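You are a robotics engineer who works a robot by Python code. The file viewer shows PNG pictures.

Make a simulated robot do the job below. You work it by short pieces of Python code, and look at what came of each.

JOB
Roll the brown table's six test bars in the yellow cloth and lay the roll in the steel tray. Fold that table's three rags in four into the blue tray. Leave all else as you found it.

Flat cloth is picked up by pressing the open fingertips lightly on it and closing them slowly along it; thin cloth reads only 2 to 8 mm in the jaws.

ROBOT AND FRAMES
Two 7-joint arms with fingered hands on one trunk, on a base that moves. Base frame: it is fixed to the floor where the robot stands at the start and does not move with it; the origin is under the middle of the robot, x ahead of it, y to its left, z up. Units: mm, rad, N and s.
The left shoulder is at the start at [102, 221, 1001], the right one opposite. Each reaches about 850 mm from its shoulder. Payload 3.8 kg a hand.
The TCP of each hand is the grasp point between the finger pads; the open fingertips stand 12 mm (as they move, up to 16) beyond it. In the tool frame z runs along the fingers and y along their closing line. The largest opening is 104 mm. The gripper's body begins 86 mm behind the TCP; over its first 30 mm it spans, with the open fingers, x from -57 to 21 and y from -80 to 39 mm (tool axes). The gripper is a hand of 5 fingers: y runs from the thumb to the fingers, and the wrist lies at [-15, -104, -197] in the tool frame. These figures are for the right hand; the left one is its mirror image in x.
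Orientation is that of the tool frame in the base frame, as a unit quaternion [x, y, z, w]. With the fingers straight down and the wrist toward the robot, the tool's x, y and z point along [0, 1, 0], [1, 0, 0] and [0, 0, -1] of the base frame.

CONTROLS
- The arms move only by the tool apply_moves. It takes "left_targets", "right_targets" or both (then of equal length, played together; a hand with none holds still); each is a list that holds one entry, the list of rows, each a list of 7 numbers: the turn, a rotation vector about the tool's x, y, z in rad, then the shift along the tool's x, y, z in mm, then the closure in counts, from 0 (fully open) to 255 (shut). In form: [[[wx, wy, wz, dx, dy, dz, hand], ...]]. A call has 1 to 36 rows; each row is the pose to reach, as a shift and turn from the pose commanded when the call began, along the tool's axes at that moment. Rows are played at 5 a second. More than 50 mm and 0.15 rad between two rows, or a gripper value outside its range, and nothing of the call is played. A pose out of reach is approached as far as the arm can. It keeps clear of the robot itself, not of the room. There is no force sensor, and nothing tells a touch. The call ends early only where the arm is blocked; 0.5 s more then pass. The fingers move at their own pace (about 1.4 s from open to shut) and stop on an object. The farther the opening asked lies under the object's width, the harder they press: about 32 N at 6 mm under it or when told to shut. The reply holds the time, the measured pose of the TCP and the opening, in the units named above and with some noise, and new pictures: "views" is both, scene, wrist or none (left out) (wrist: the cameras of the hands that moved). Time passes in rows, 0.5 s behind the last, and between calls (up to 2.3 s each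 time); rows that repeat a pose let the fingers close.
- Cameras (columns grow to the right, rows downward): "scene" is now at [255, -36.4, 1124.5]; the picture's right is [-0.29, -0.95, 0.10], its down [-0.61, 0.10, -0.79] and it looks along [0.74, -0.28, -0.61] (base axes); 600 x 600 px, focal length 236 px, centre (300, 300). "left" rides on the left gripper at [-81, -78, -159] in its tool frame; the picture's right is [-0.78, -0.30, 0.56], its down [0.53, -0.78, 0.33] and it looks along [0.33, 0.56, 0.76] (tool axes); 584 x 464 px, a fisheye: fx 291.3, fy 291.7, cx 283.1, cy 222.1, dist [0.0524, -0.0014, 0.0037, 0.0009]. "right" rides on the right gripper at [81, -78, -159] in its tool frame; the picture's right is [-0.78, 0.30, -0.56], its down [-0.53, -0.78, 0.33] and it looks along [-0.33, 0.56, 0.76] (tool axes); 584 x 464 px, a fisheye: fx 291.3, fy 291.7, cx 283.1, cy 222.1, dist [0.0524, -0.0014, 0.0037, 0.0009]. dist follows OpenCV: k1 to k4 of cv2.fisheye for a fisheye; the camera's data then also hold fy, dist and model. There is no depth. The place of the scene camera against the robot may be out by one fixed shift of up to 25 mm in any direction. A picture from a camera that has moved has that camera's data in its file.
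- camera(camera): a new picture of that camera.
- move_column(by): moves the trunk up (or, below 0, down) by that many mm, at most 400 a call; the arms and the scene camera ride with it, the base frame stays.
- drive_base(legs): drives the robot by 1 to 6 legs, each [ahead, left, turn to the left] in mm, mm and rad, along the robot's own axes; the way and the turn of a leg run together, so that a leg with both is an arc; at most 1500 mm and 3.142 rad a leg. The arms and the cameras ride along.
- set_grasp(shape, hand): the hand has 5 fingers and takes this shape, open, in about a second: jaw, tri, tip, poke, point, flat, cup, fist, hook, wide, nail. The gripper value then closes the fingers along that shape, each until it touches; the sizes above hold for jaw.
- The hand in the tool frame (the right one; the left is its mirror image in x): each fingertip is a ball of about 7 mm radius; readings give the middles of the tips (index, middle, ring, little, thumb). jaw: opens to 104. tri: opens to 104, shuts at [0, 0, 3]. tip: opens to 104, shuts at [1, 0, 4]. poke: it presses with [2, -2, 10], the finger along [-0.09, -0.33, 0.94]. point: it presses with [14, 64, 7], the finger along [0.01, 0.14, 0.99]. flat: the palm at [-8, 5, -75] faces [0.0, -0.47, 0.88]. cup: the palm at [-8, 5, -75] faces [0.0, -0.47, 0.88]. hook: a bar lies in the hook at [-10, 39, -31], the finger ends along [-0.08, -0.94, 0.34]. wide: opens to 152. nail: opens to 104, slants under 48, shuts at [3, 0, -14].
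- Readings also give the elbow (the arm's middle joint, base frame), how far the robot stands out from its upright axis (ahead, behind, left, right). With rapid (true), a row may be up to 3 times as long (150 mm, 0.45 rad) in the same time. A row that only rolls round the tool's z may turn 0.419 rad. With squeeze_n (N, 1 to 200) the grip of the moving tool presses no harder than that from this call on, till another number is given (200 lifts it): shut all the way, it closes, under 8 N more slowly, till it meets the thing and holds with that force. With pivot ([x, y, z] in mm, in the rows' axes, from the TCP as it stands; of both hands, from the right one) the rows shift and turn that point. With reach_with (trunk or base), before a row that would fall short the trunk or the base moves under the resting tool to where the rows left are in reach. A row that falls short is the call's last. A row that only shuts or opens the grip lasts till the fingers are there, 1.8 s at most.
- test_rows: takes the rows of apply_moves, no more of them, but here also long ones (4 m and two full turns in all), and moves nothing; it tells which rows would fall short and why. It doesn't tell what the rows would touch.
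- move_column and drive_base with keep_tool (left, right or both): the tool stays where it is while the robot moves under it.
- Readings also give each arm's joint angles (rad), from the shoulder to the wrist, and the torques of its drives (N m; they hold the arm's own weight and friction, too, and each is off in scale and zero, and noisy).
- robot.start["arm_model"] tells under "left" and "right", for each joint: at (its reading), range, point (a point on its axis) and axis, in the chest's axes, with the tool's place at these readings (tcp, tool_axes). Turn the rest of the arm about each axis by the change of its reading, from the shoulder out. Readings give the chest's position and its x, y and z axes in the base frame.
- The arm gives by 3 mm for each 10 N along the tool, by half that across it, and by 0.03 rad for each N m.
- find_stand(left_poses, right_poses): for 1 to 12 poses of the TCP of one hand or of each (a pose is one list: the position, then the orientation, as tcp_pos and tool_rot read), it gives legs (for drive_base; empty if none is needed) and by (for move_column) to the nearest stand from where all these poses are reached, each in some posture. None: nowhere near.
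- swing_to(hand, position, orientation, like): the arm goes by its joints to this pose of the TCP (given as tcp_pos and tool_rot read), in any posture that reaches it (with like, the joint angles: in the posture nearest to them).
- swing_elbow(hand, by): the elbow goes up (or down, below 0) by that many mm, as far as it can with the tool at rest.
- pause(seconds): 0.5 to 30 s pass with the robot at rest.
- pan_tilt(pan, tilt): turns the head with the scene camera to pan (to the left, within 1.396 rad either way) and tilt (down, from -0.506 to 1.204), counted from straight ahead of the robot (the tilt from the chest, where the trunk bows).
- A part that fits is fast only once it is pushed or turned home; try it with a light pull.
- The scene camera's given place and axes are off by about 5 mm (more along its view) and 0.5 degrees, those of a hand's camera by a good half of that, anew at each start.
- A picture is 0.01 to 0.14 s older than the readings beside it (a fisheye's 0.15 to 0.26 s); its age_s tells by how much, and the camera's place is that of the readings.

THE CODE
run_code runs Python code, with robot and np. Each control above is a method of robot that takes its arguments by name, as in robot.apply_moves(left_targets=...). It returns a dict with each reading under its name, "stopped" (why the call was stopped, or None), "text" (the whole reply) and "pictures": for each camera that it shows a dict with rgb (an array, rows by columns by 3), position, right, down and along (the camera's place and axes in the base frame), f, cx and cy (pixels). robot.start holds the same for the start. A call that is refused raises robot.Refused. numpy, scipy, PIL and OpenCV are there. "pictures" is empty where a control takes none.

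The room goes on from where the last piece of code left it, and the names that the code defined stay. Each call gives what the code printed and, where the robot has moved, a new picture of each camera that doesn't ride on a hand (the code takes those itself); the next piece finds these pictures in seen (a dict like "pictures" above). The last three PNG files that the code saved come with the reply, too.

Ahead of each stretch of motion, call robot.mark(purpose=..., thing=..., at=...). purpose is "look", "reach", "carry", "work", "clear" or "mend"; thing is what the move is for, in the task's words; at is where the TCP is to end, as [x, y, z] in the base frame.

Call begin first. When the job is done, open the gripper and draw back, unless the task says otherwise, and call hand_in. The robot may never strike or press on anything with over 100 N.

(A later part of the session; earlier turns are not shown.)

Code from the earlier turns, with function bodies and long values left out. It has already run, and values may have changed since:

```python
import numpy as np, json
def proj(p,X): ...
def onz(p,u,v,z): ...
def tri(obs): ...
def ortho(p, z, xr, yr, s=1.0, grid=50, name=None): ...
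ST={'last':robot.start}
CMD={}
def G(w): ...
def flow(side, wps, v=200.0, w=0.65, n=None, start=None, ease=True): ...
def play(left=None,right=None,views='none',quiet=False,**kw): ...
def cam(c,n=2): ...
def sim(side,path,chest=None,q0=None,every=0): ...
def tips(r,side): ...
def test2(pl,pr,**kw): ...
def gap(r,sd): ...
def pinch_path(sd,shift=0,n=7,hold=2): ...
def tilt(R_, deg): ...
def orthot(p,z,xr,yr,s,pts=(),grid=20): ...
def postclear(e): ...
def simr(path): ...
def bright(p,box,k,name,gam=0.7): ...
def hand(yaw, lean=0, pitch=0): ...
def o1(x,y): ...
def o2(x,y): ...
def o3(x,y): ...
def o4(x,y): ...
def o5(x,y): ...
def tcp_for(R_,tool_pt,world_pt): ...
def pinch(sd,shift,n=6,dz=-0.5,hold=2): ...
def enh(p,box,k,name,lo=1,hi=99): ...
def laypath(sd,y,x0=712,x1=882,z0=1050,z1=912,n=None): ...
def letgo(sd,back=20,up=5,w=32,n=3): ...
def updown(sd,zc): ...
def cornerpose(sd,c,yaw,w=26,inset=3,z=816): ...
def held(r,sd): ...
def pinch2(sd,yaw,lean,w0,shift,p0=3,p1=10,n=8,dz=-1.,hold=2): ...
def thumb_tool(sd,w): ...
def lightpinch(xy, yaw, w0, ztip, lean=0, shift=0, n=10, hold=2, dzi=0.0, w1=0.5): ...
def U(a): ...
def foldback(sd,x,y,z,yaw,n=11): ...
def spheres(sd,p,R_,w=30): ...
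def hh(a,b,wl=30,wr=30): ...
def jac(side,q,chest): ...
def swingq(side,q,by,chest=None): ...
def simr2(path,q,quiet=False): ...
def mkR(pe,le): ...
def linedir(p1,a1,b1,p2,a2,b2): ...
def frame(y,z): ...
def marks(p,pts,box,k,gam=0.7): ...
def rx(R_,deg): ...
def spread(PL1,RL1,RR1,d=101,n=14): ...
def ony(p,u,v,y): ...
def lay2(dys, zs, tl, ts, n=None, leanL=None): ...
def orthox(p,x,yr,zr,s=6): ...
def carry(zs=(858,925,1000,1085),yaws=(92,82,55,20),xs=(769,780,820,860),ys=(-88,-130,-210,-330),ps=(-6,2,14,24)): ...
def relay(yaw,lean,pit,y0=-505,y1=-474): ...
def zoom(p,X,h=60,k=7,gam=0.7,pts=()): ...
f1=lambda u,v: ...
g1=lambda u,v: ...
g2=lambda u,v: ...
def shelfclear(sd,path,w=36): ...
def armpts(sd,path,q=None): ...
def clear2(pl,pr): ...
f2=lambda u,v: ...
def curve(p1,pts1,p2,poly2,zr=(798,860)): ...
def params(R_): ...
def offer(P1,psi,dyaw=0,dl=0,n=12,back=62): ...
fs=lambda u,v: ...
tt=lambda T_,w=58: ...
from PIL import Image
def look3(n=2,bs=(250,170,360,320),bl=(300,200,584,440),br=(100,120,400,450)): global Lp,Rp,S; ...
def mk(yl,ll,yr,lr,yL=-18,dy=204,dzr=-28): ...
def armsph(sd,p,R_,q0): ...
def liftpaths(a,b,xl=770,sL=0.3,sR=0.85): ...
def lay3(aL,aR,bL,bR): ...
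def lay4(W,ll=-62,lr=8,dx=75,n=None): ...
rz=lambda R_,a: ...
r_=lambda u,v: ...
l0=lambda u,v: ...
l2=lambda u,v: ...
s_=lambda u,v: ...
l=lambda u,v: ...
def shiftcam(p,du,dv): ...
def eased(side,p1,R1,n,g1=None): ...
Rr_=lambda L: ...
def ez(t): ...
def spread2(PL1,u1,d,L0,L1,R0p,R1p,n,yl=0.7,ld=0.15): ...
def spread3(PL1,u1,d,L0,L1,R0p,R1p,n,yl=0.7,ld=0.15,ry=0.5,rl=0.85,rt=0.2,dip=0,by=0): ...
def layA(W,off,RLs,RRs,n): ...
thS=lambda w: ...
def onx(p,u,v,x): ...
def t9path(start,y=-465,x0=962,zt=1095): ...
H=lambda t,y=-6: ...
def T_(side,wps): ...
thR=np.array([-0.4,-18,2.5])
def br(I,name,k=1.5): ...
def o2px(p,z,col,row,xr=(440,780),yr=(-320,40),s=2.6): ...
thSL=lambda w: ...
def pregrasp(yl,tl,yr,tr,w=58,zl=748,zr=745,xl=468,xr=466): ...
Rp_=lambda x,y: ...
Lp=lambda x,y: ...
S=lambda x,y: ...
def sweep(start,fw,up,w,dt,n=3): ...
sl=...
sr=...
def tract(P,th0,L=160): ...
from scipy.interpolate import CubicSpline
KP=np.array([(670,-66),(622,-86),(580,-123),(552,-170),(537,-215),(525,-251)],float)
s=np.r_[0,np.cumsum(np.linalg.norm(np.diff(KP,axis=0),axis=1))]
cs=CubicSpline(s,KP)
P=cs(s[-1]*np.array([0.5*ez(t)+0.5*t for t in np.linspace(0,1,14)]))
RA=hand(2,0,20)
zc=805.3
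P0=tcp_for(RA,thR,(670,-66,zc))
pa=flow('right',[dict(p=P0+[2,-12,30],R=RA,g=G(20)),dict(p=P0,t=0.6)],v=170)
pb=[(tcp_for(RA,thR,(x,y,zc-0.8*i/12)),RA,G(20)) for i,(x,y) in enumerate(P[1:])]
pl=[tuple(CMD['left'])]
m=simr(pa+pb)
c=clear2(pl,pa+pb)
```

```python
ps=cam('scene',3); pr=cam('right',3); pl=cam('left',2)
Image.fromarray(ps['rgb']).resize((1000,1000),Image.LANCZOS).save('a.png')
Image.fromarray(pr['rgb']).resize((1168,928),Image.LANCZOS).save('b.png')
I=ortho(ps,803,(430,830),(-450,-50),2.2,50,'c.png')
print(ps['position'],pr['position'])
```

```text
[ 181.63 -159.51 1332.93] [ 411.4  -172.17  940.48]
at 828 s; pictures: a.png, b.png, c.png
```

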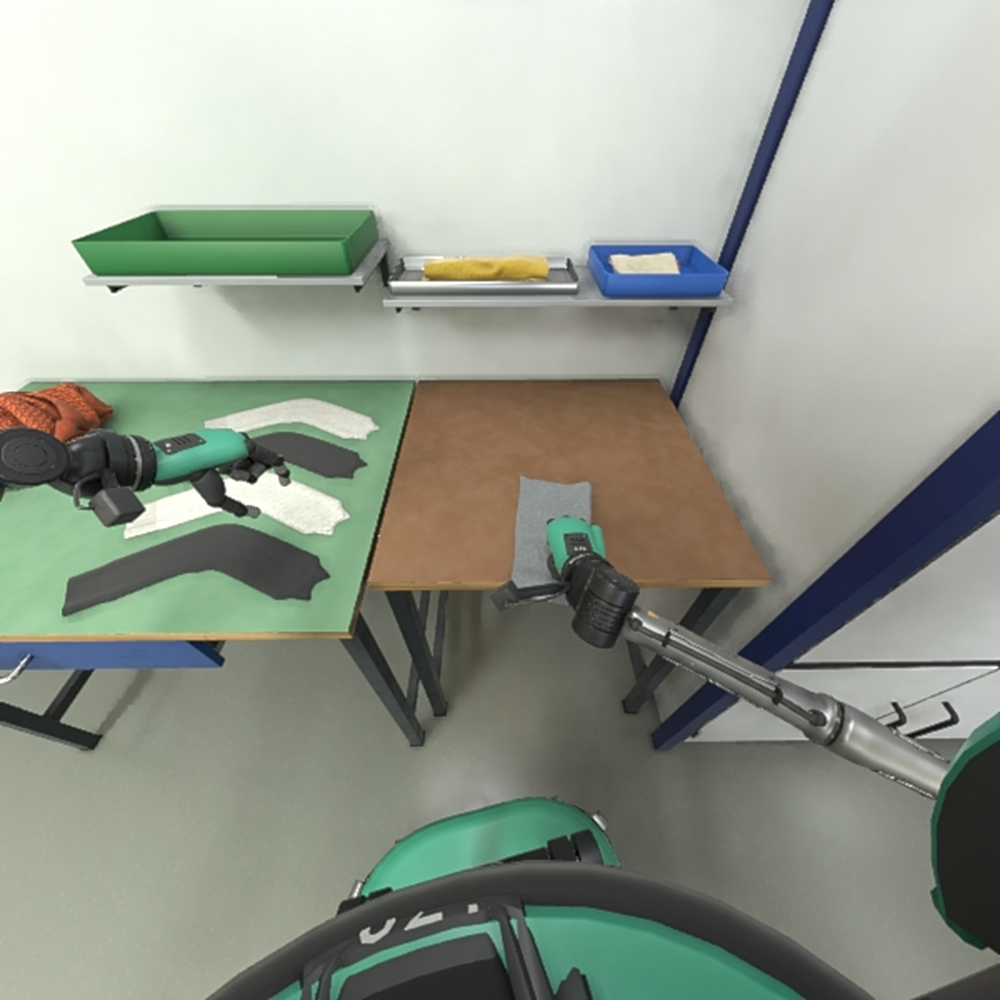

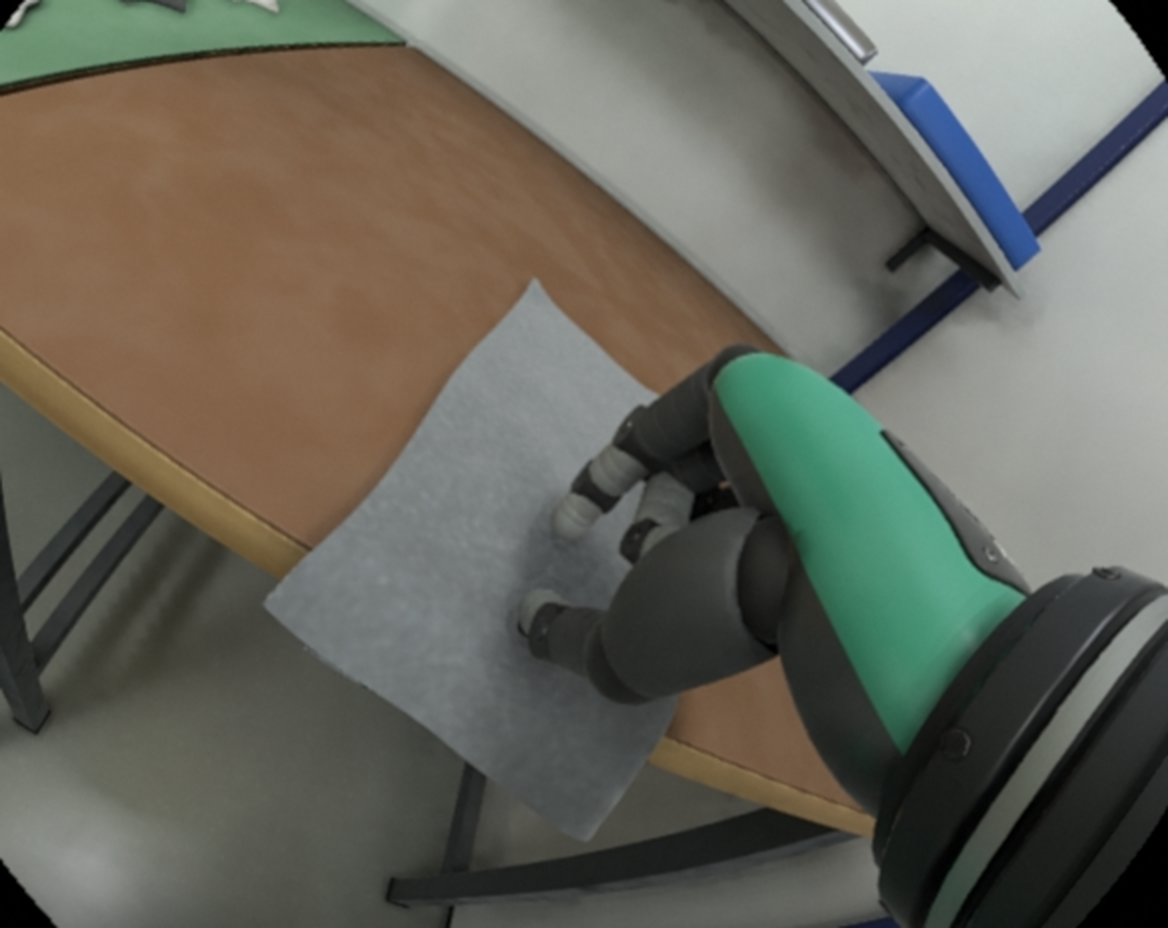

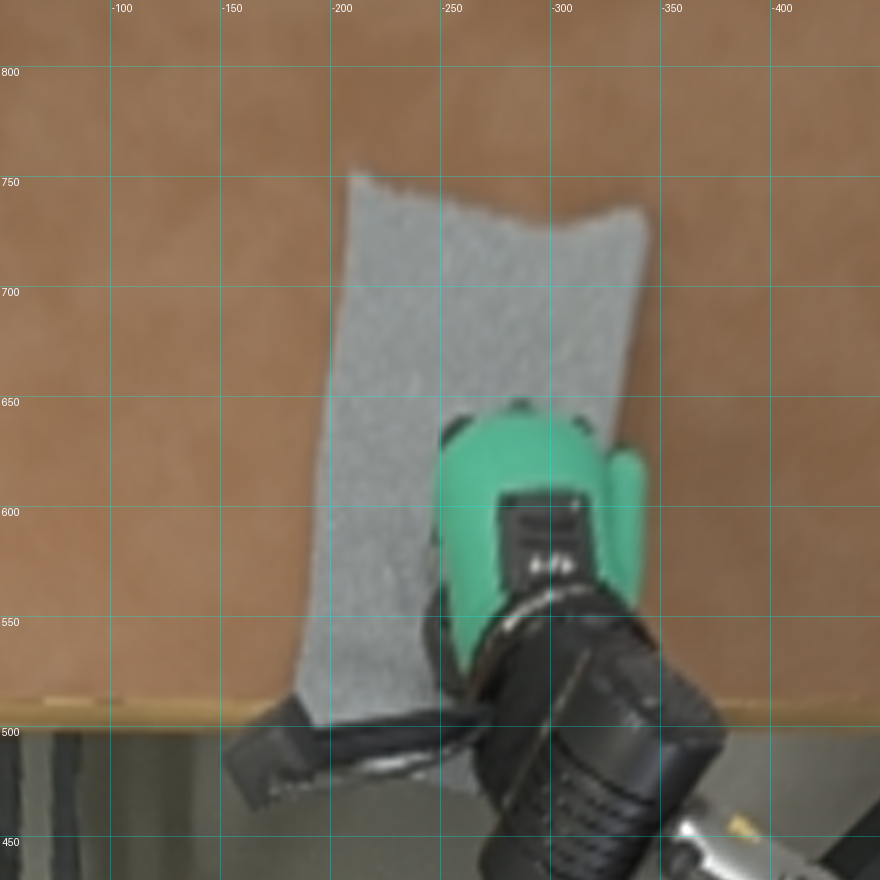

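```python
for nm,(u,v) in dict(Lc=(265,605),Rc=(588,838),mid=(420,722),Le=(310,550),Re=(668,735)).items():
    print(nm,[np.round(onz(pr,u/2,v/2,z)).tolist() for z in (803,795,785,775,765)])
Image.fromarray(pl['rgb']).resize((1168,928),Image.LANCZOS).save('a.png')
print(pl['position'])
```

```text
Lc [[483.0, -176.0, 803.0], [487.0, -176.0, 795.0], [492.0, -176.0, 785.0], [497.0, -177.0, 775.0], [502.0, -177.0, 765.0]]
Rc [[460.0, -283.0, 803.0], [463.0, -290.0, 795.0], [466.0, -298.0, 785.0], [470.0, -306.0, 775.0], [474.0, -314.0, 765.0]]
mid [[474.0, -225.0, 803.0], [478.0, -228.0, 795.0], [482.0, -231.0, 785.0], [487.0, -235.0, 775.0], [491.0, -239.0, 765.0]]
Le [[504.0, -179.0, 803.0], [510.0, -180.0, 795.0], [516.0, -180.0, 785.0], [523.0, -181.0, 775.0], [530.0, -181.0, 765.0]]
Re [[505.0, -315.0, 803.0], [511.0, -324.0, 795.0], [518.0, -334.0, 785.0], [524.0, -344.0, 775.0], [531.0, -355.0, 765.0]]
[ 413.75  152.77 1084.31]
at 828 s; pictures: a.png
```

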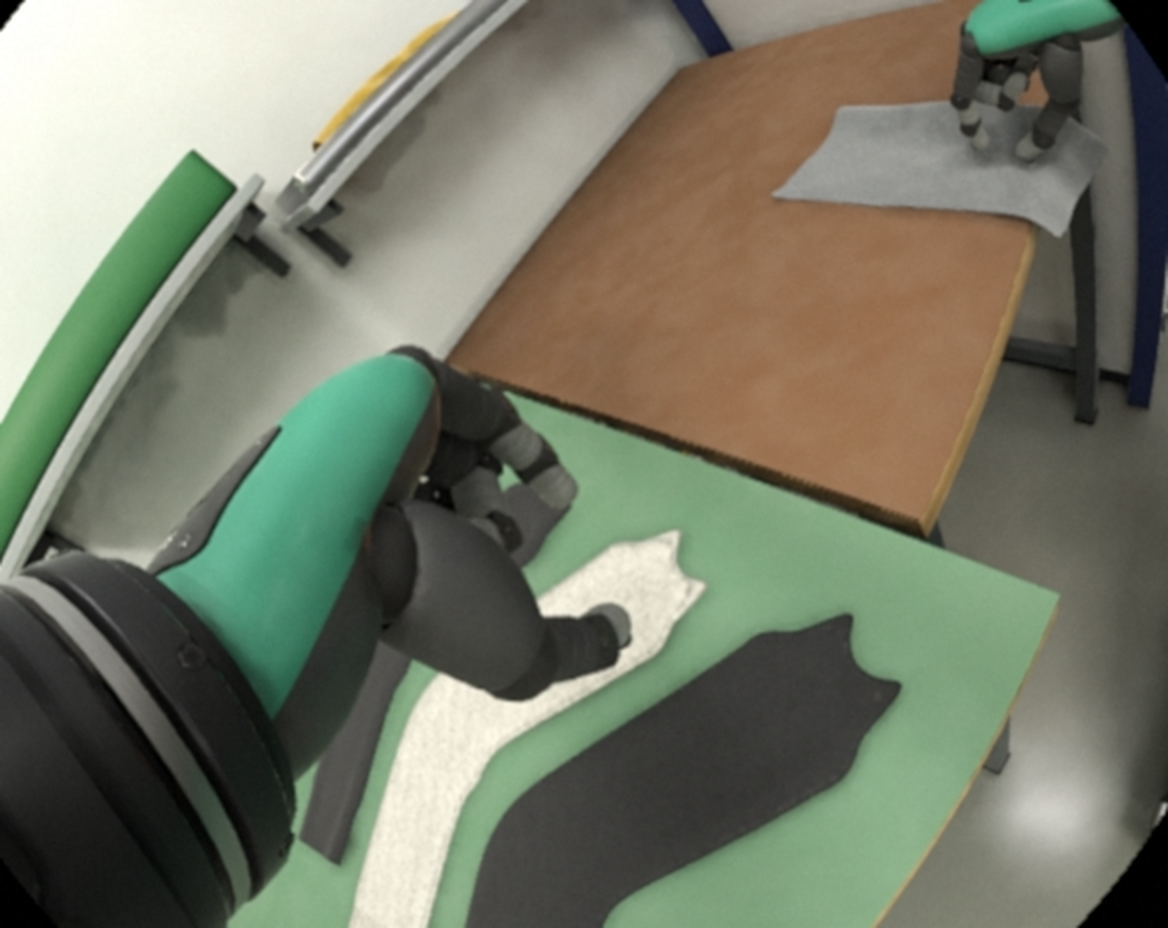

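```python
Image.fromarray(pl['rgb'][30:140,460:584]).resize((1116,990),Image.BICUBIC).save('a.png')
print('Lc',tri([(pr,265/2,605/2),(pl,1060/2,237/2)]))
print('Rc',tri([(pr,588/2,838/2),(pl,1107/2,148/2)]))
print('tailL',tri([(pr,534/2,278/2),(pl,774/2,195/2)]))
print(tips(ST['last'],'right'))
```

```text
Lc (array([ 490.48, -176.38,  787.67]), [0.1, 0.1])
Rc (array([ 473.32, -314.89,  763.08]), [0.8, 0.8])
tailL (array([ 738.47, -205.28,  805.34]), [2.7, 2.7])
[[ 556.52 -247.44  817.7 ]
 [ 519.65 -258.29  859.06]
 [ 515.08 -274.39  865.07]
 [ 512.46 -285.84  871.77]
 [ 524.15 -248.97  807.  ]]
at 828 s; pictures: a.png
```

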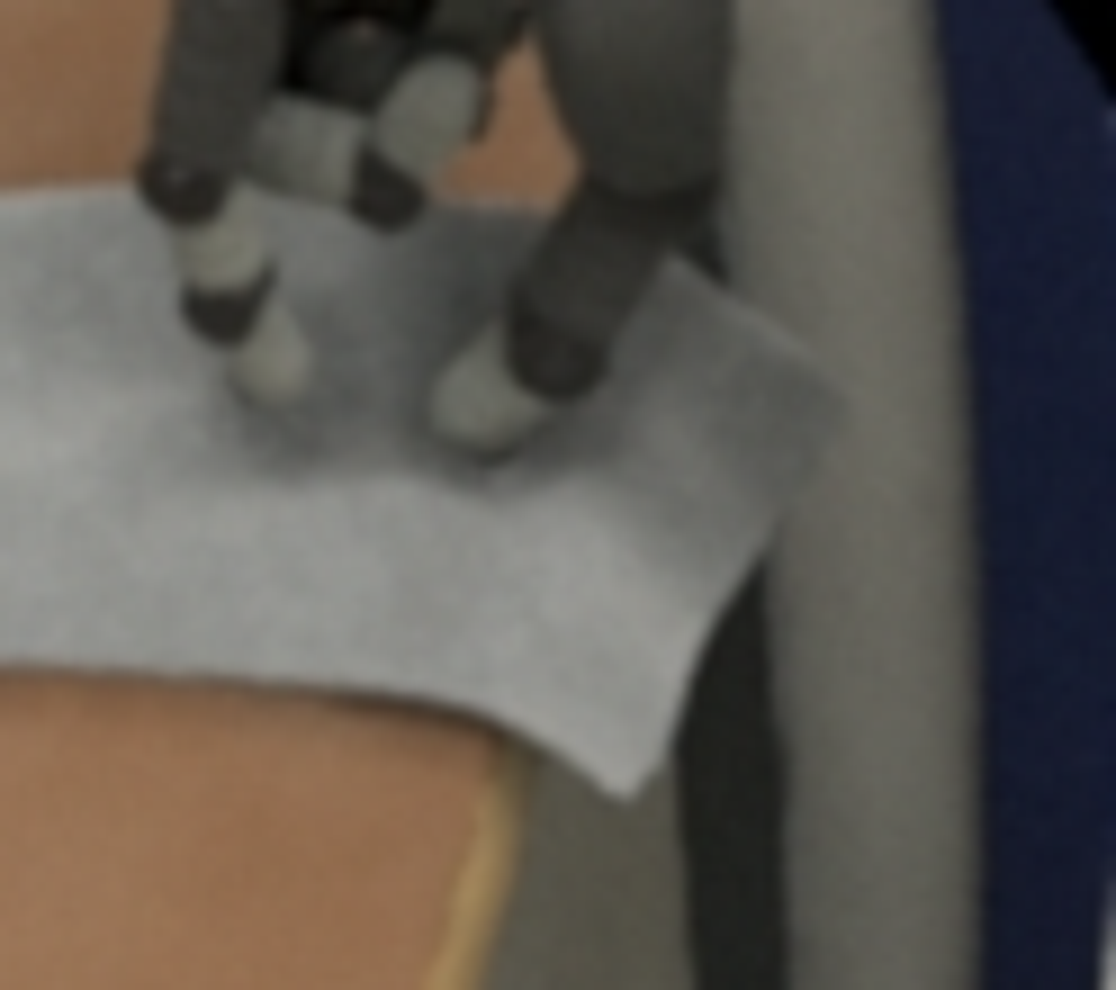

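```python
def pre_path(yaw,t,y=-245,w=70,z=749,x=466):
    R_=hand(yaw,0,t); p0=CMD['right'][0]
    wps=[dict(p=p0+[-4,0,26],t=0.4),dict(p=[493,y,858],R=hand(yaw,0,(20+t)/2),g=G(50)),dict(p=tcp_for(R_,thS(w),[x-6,y,z+38]),R=R_,g=G(w)),dict(p=tcp_for(R_,thS(w),[x,y,z]),t=0.6)]
    return flow('right',wps,v=120,w=0.5)
def scoop_path(yaw,t,y=-245,w=70,z=749):
    R_=hand(yaw,0,t)
    T=[(485,z,w),(496,z+2,w),(496,z+14,w-14),(495,777,38),(492,791,17),(490,800,1)]
    return [(tcp_for(R_,thS(ww),[x,y,zz]),R_,G(ww)) for x,zz,ww in T]
for yaw in (-8,-4,0,4):
    for t in (46,50,54):
        P=pre_path(yaw,t)+scoop_path(yaw,t)
        print(yaw,t,end=' ')
        test2([tuple(CMD['left'])],P)
```

```text
-8 46 17 every row is in reach
-8 50 17 every row is in reach
-8 54 18 every row is in reach
-4 46 16 every row is in reach
-4 50 17 every row is in reach
-4 54 18 every row is in reach
0 46 16 every row is in reach
0 50 17 every row is in reach
0 54 17 every row is in reach
4 46 16 every row is in reach
4 50 17 every row is in reach
4 54 17 every row is in reach
at 828 s; pictures: scene
```

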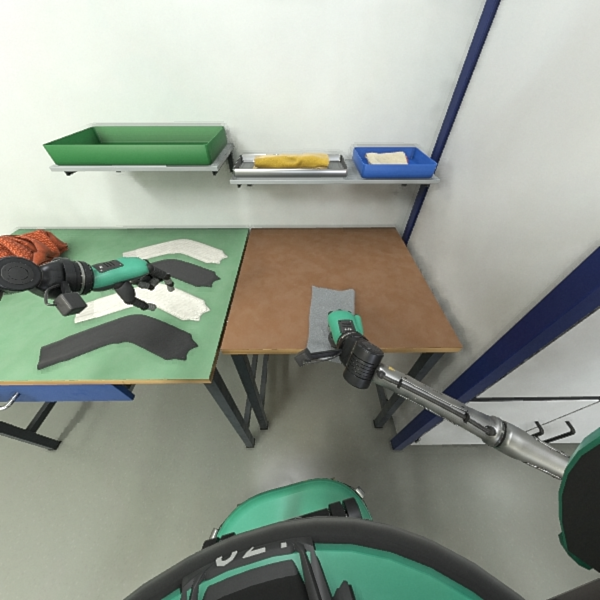

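```python
YW,TL=-8,55
P=pre_path(YW,TL,y=-240,w=68,z=750,x=465)
q=np.array(ST['last']['right_joint angles'])
m,q2=simr2(P,q)
for p,R_,g in P:
    w=104*(1-g/255); print(np.round(p+R_.apply(thS(w))),np.round(p+R_.apply([0.5,(w+15)/2,4])),round(w))
ok=test2([tuple(CMD['left'])],P+scoop_path(YW,TL,y=-243))
if ok and m>105:
    robot.mark(purpose='reach',thing='gray rag',at=[float(v) for v in P[-1][0]])
    r=play(right=P)
    pr=cam('right',3); pl=cam('left',2)
    Image.fromarray(pr['rgb']).resize((1168,928),Image.LANCZOS).save('b.png')
    Image.fromarray(pl['rgb'][20:150,454:584]).resize((1040,1040),Image.BICUBIC).save('a.png')
    print(tips(r,'right'))
```

```text
clear 259 at [ 186.33 -542.36  998.62] end elbow [ 132.92 -489.71  960.86] q [-0.07, 0.5, -0.92, 1.67, -1.53, -1.3, 1.97] worst 0.2
[ 524. -251.  819.] [ 558. -249.  830.] 20
[ 522. -251.  830.] [ 555. -249.  841.] 20
[ 511. -249.  835.] [ 550. -248.  851.] 28
[ 494. -244.  838.] [ 539. -245.  862.] 36
[ 477. -239.  838.] [ 526. -243.  870.] 44
[ 467. -237.  834.] [ 520. -244.  875.] 52
[ 462. -238.  822.] [ 514. -244.  872.] 57
[ 459. -239.  804.] [ 510. -246.  863.] 63
[ 459. -240.  787.] [ 507. -246.  854.] 68
[ 460. -240.  775.] [ 508. -246.  842.] 68
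[ 461. -240.  763.] [ 510. -246.  830.] 68
[ 465. -240.  750.] [ 513. -246.  817.] 68
18 every row is in reach
t 830.7 stopped None base [56.6, -157.7, 0.209] chest [45.5, -161.5, 1230.1] out [600.0, 360.0, 510.0, 420.0]
  right [ 485.3 -241.7  786.6] err [-1.06  0.9   1.  ] [-0.002, -0.0, 0.002] w 66.1 elbow [137.3, -491.9, 960.8] q [-0.059, 0.506, -0.941, 1.679, -1.513, -1.319, 1.969]
[[ 512.35 -244.99  817.47]
 [ 443.24 -244.76  811.41]
 [ 433.19 -259.29  812.26]
 [ 425.3  -269.59  816.07]
 [ 464.15 -238.53  750.68]]
at 831 s; pictures: scene, b.png, a.png
```

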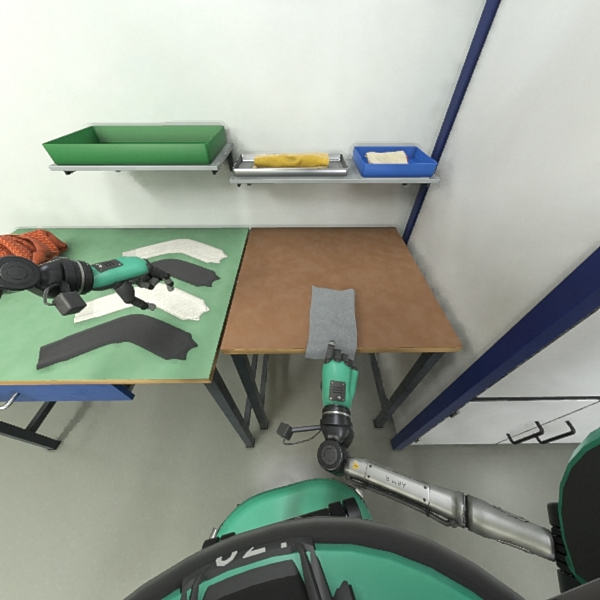

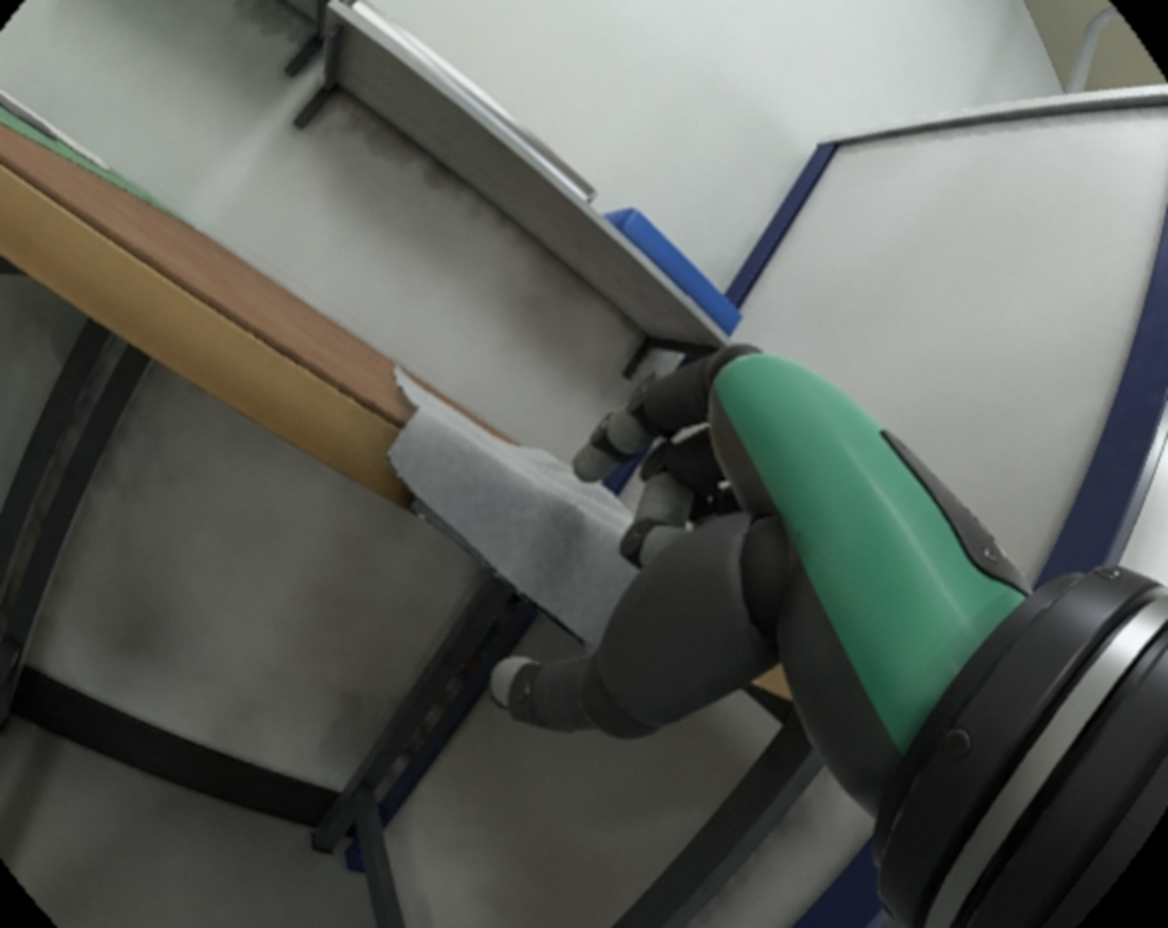

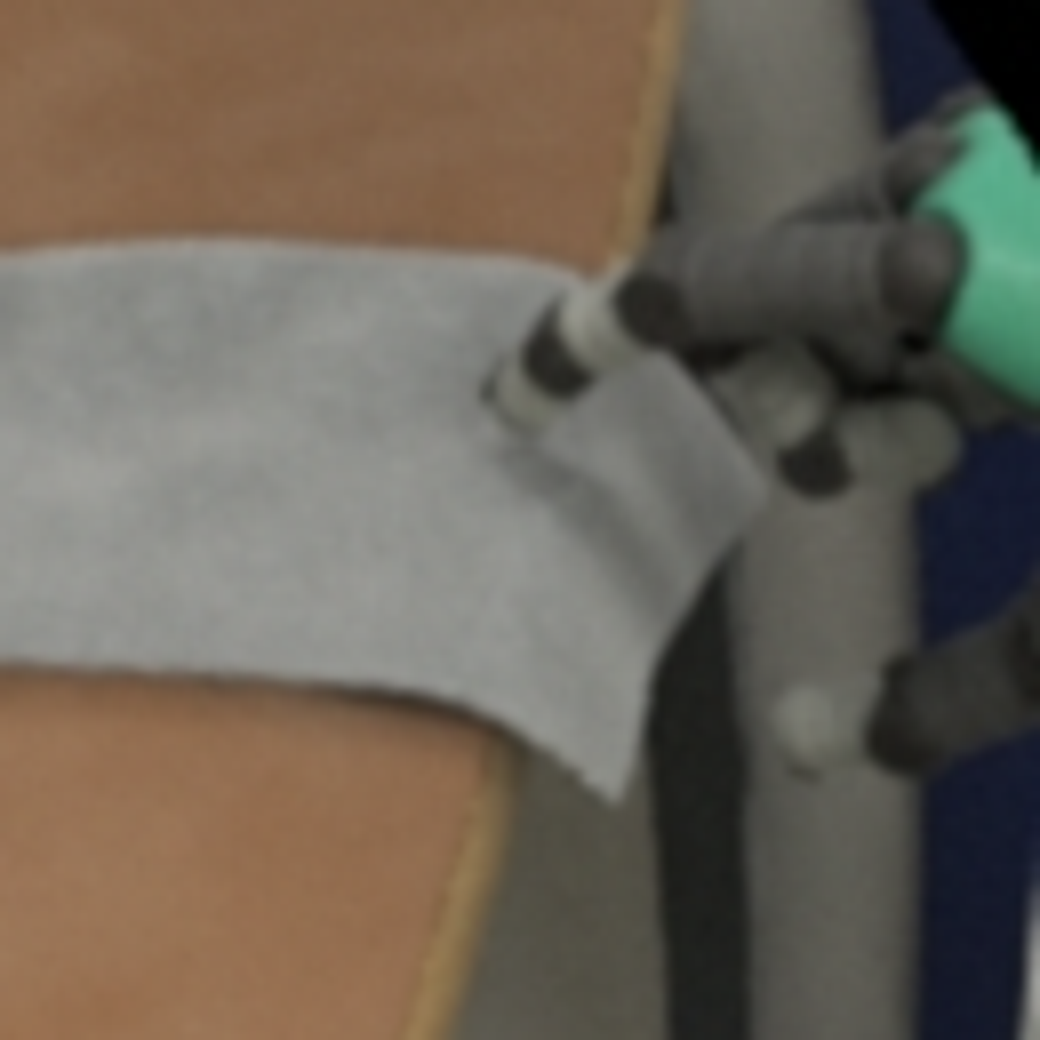

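```python
a=pr['rgb'][200:360,170:330].astype(float); a=np.clip((a/255)**0.7*300,0,255).astype(np.uint8)
Image.fromarray(a).resize((1120,1120),Image.BICUBIC).save('a.png')
for nm,(u,v) in dict(e1=(460,540),e2=(520,590),e3=(580,637),d1=(455,548),d2=(515,598)).items():
    print(nm,[np.round(onx(pr,u/2,v/2,x)).tolist() for x in (478,485,492,500)])
print(np.round(proj(pr,np.array([[507,y,z] for y in(-150,-243) for z in (797,774)],float))*2))
```

```text
e1 [[478.0, -205.0, 780.0], [485.0, -209.0, 778.0], [492.0, -212.0, 776.0], [500.0, -215.0, 774.0]]
e2 [[478.0, -232.0, 775.0], [485.0, -236.0, 773.0], [492.0, -241.0, 771.0], [500.0, -246.0, 769.0]]
e3 [[478.0, -263.0, 769.0], [485.0, -269.0, 767.0], [492.0, -274.0, 764.0], [500.0, -281.0, 762.0]]
d1 [[478.0, -206.0, 777.0], [485.0, -209.0, 775.0], [492.0, -212.0, 773.0], [500.0, -215.0, 771.0]]
d2 [[478.0, -232.0, 771.0], [485.0, -237.0, 769.0], [492.0, -241.0, 767.0], [500.0, -246.0, 765.0]]
[[325. 373.]
 [286. 436.]
 [551. 515.]
 [516. 566.]]
at 831 s; pictures: a.png
```

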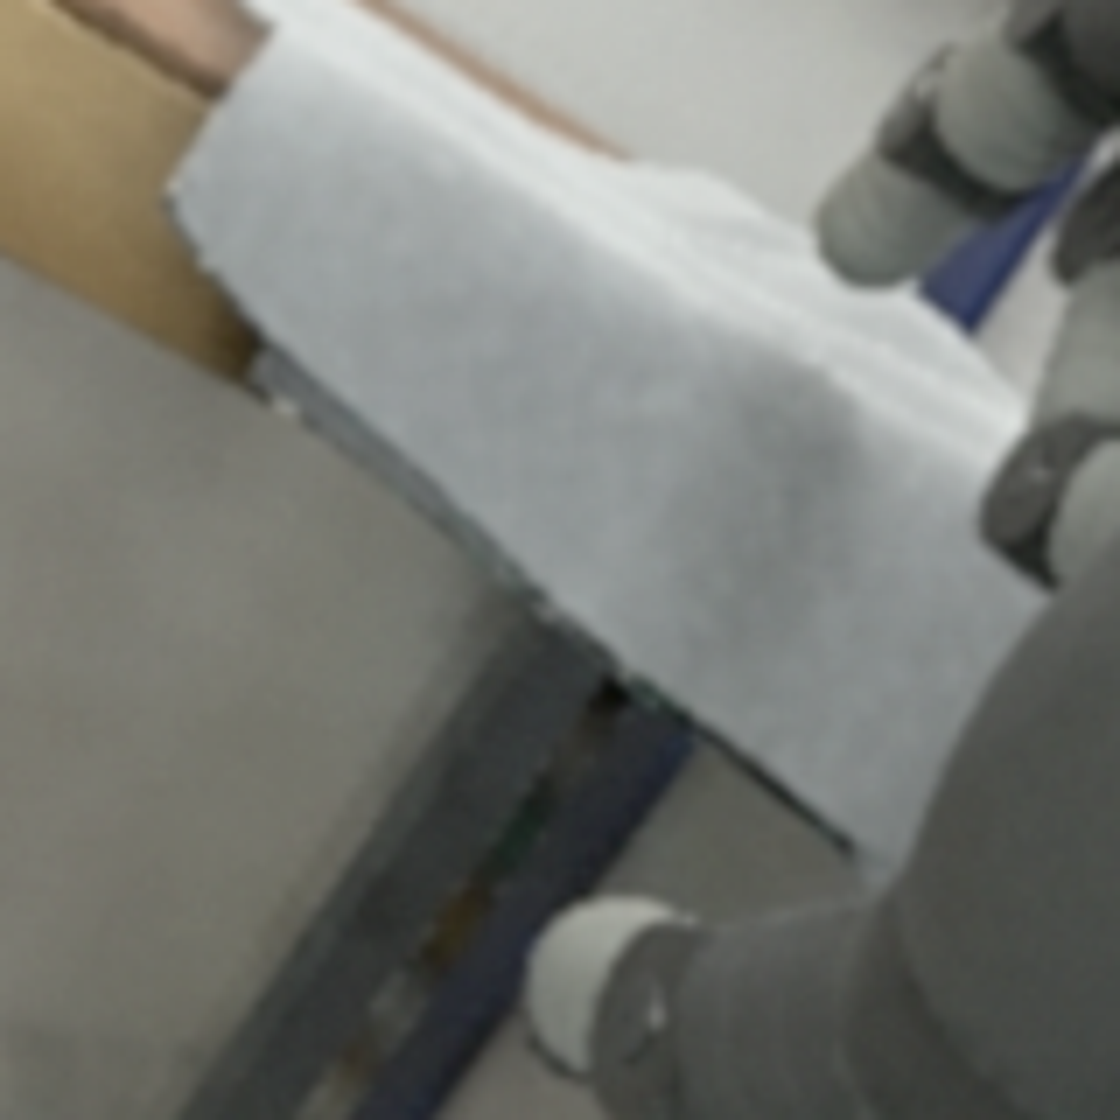

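```python
R_=hand(-8,0,55)
T=[(488,-243,747,68),(511,-245,747,68),(511,-245,757,57),(502,-245,763,51),(497,-245,775,37),(492,-244,790,17),(488,-244,800,1)]
P=[(tcp_for(R_,thS(w),[x,y,z]),R_,G(w)) for x,y,z,w in T]
wps=[dict(p=p,R=Rr,g=g,t=0.4) for p,Rr,g in P]
path=flow('right',wps,v=70)
path+= [(path[-1][0],R_,255.)]
for p,Rr,g in path:
    w=104*(1-g/255); print(np.round(p+Rr.apply(thS(w))),np.round(p+Rr.apply([0.5,(w+15)/2,4])),round(w))
if test2([tuple(CMD['left'])],path):
    robot.mark(purpose='reach',thing='gray rag',at=[float(v) for v in path[-1][0]])
    r=play(right=path,squeeze_n=14)
    print('held',held(r,'right'))
    pr=cam('right',3); pl=cam('left',2)
    Image.fromarray(pr['rgb']).resize((1168,928),Image.LANCZOS).save('b.png')
    Image.fromarray(pl['rgb'][20:150,454:584]).resize((1040,1040),Image.BICUBIC).save('a.png')
    print(tips(r,'right'))
```

```text
[ 476. -242.  748.] [ 525. -248.  815.] 68
[ 488. -243.  747.] [ 536. -249.  814.] 68
[ 502. -244.  747.] [ 551. -250.  814.] 68
[ 511. -245.  747.] [ 559. -251.  814.] 68
[ 512. -245.  751.] [ 557. -250.  814.] 63
[ 511. -245.  757.] [ 553. -250.  815.] 57
[ 507. -245.  760.] [ 547. -250.  816.] 54
[ 502. -245.  763.] [ 541. -250.  816.] 51
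[ 499. -245.  769.] [ 534. -249.  816.] 44
[ 497. -245.  775.] [ 528. -248.  817.] 37
[ 494. -245.  783.] [ 519. -247.  816.] 27
[ 492. -244.  790.] [ 511. -246.  816.] 17
[ 490. -244.  795.] [ 504. -245.  814.] 9
[ 488. -244.  800.] [ 498. -245.  812.] 1
[ 488. -244.  800.] [ 498. -244.  812.] 0
15 every row is in reach
t 834.6 stopped None base [56.6, -157.7, 0.209] chest [45.3, -161.6, 1230.1] out [600.0, 360.0, 510.0, 430.0]
  right [ 488.9 -243.7  808.9] err [-1.43  0.22  0.74] [0.001, 0.0, 0.001] w 0.0 elbow [135.1, -501.1, 965.0] q [-0.077, 0.536, -0.913, 1.772, -1.487, -1.306, 1.906]
held 13.5
[[ 496.09 -243.5   810.65]
 [ 446.93 -246.8   833.84]
 [ 436.46 -261.09  835.3 ]
 [ 429.03 -271.66  838.57]
 [ 488.14 -243.18  799.71]]
at 835 s; pictures: scene, b.png, a.png
```

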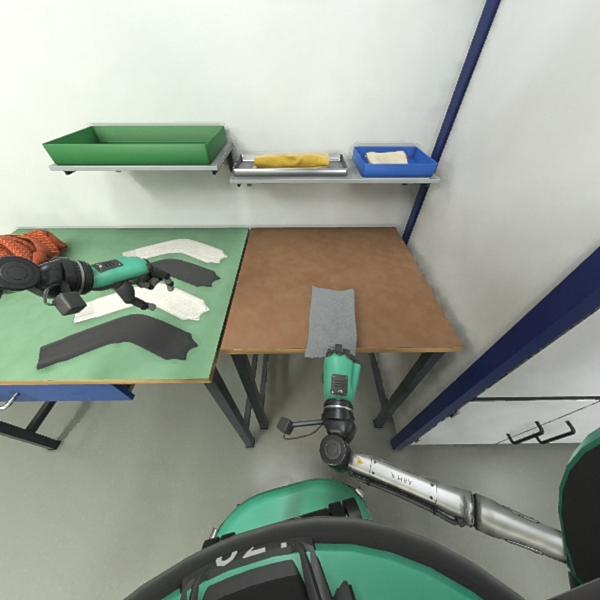

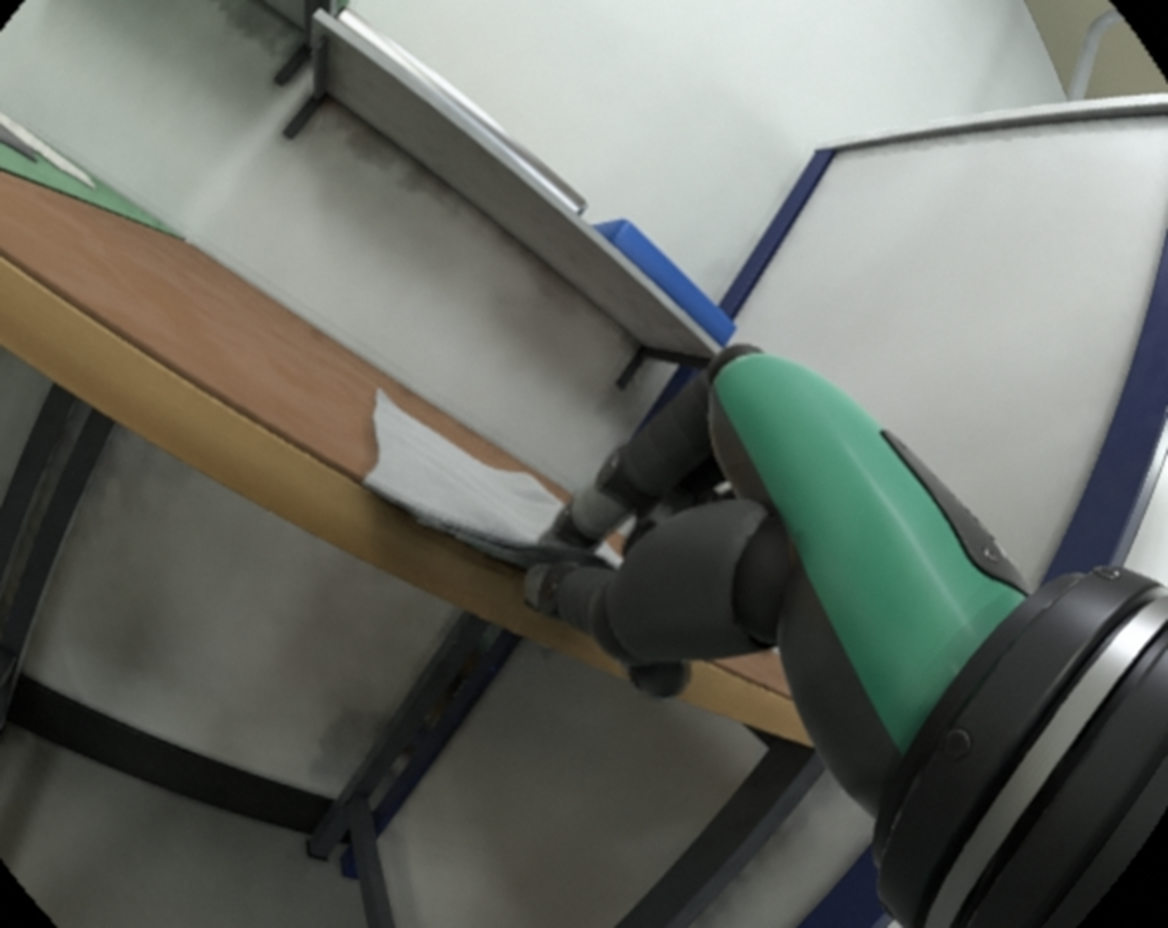

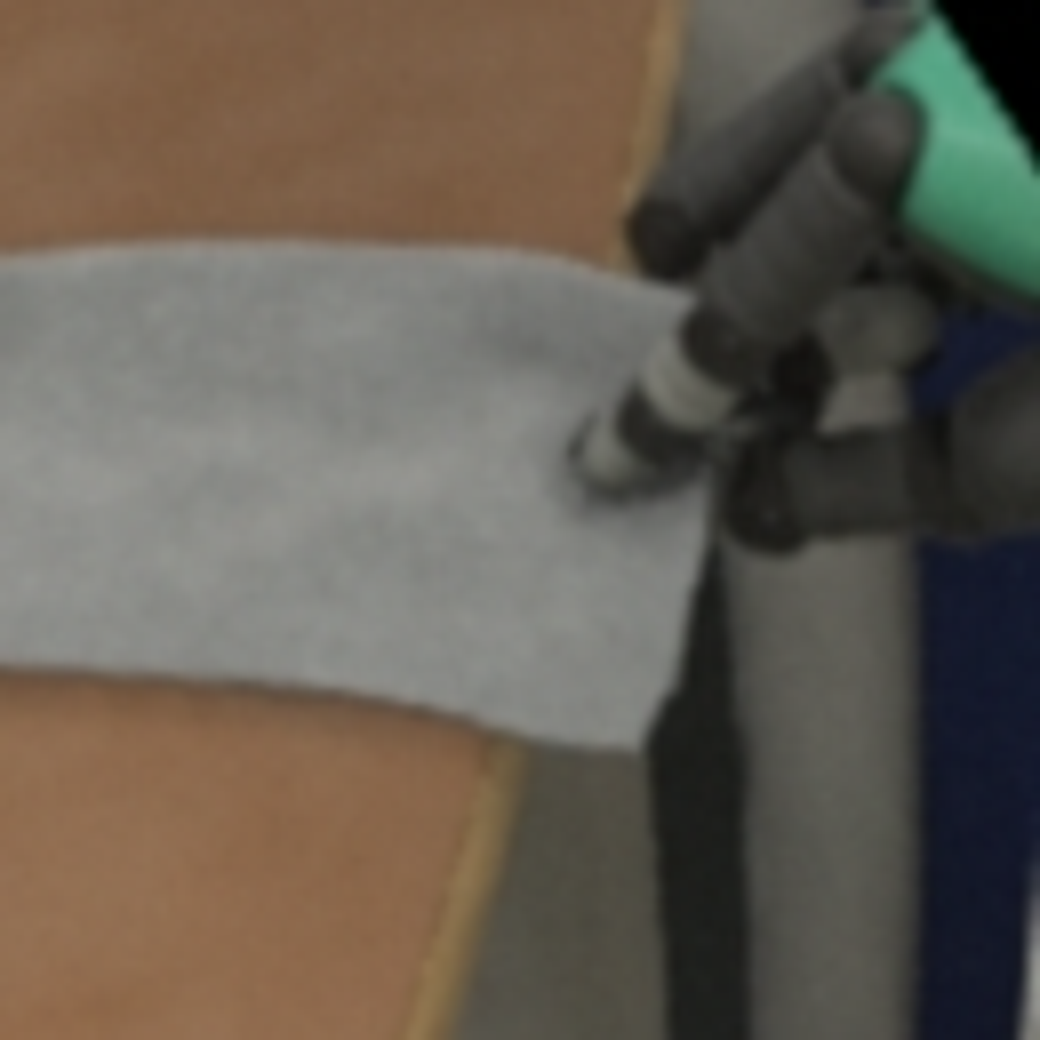

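```python
pr=cam('right',5)
a=pr['rgb'][225:325,175:325].astype(float); a=np.clip((a/255)**0.55*330-30,0,255).astype(np.uint8)
Image.fromarray(a).resize((1350,900),Image.BICUBIC).save('a.png')
r=robot.camera(camera='right'); print(r.get('right_fingertips'), r.get('right_gripper_width'))
```

```text
None None
at 835 s; pictures: a.png
```

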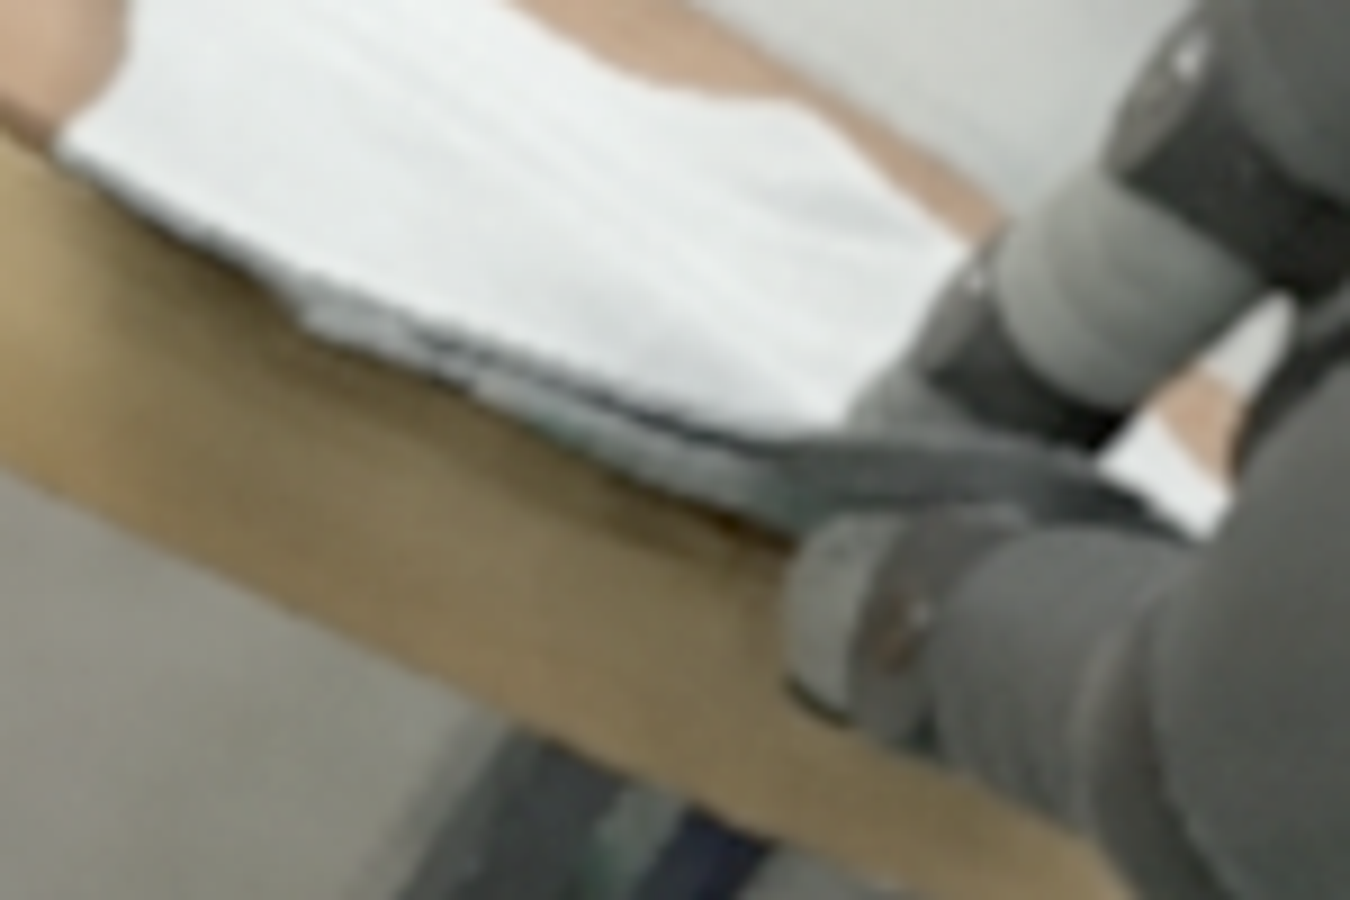

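```python
p0=CMD['right'][0]
path=eased('right',p0+[12,-2,45],hand(-9,0,55),5)
robot.mark(purpose='carry',thing='gray rag',at=[float(v) for v in path[-1][0]])
r=play(right=path)
print('held',held(r,'right'), r['right_fingertips'])
pr=cam('right',4); pl=cam('left',3)
a=pr['rgb'][200:400,130:400].astype(float); a=np.clip((a/255)**0.6*310-20,0,255).astype(np.uint8)
Image.fromarray(a).resize((1350,1000),Image.BICUBIC).save('b.png')
Image.fromarray(pl['rgb'][10:140,400:584]).resize((1288,910),Image.BICUBIC).save('a.png')
```

```text
t 836.3 stopped None base [56.6, -157.7, 0.209] chest [45.1, -161.5, 1230.9] out [600.0, 360.0, 510.0, 440.0]
  right [ 500.8 -245.   853.5] err [-1.53  0.92  0.34] [0.004, -0.001, 0.002] w 0.0 elbow [140.1, -510.1, 970.9] q [-0.07, 0.574, -0.878, 1.92, -1.407, -1.307, 1.773]
held 13.4 [[2.3, 4.3, 3.4], [-9.8, -1.6, -59.5], [-25.3, -3.1, -64.7], [-37.0, -5.5, -70.4], [0.0, -9.1, 3.5]]
at 836 s; pictures: scene, b.png, a.png
```

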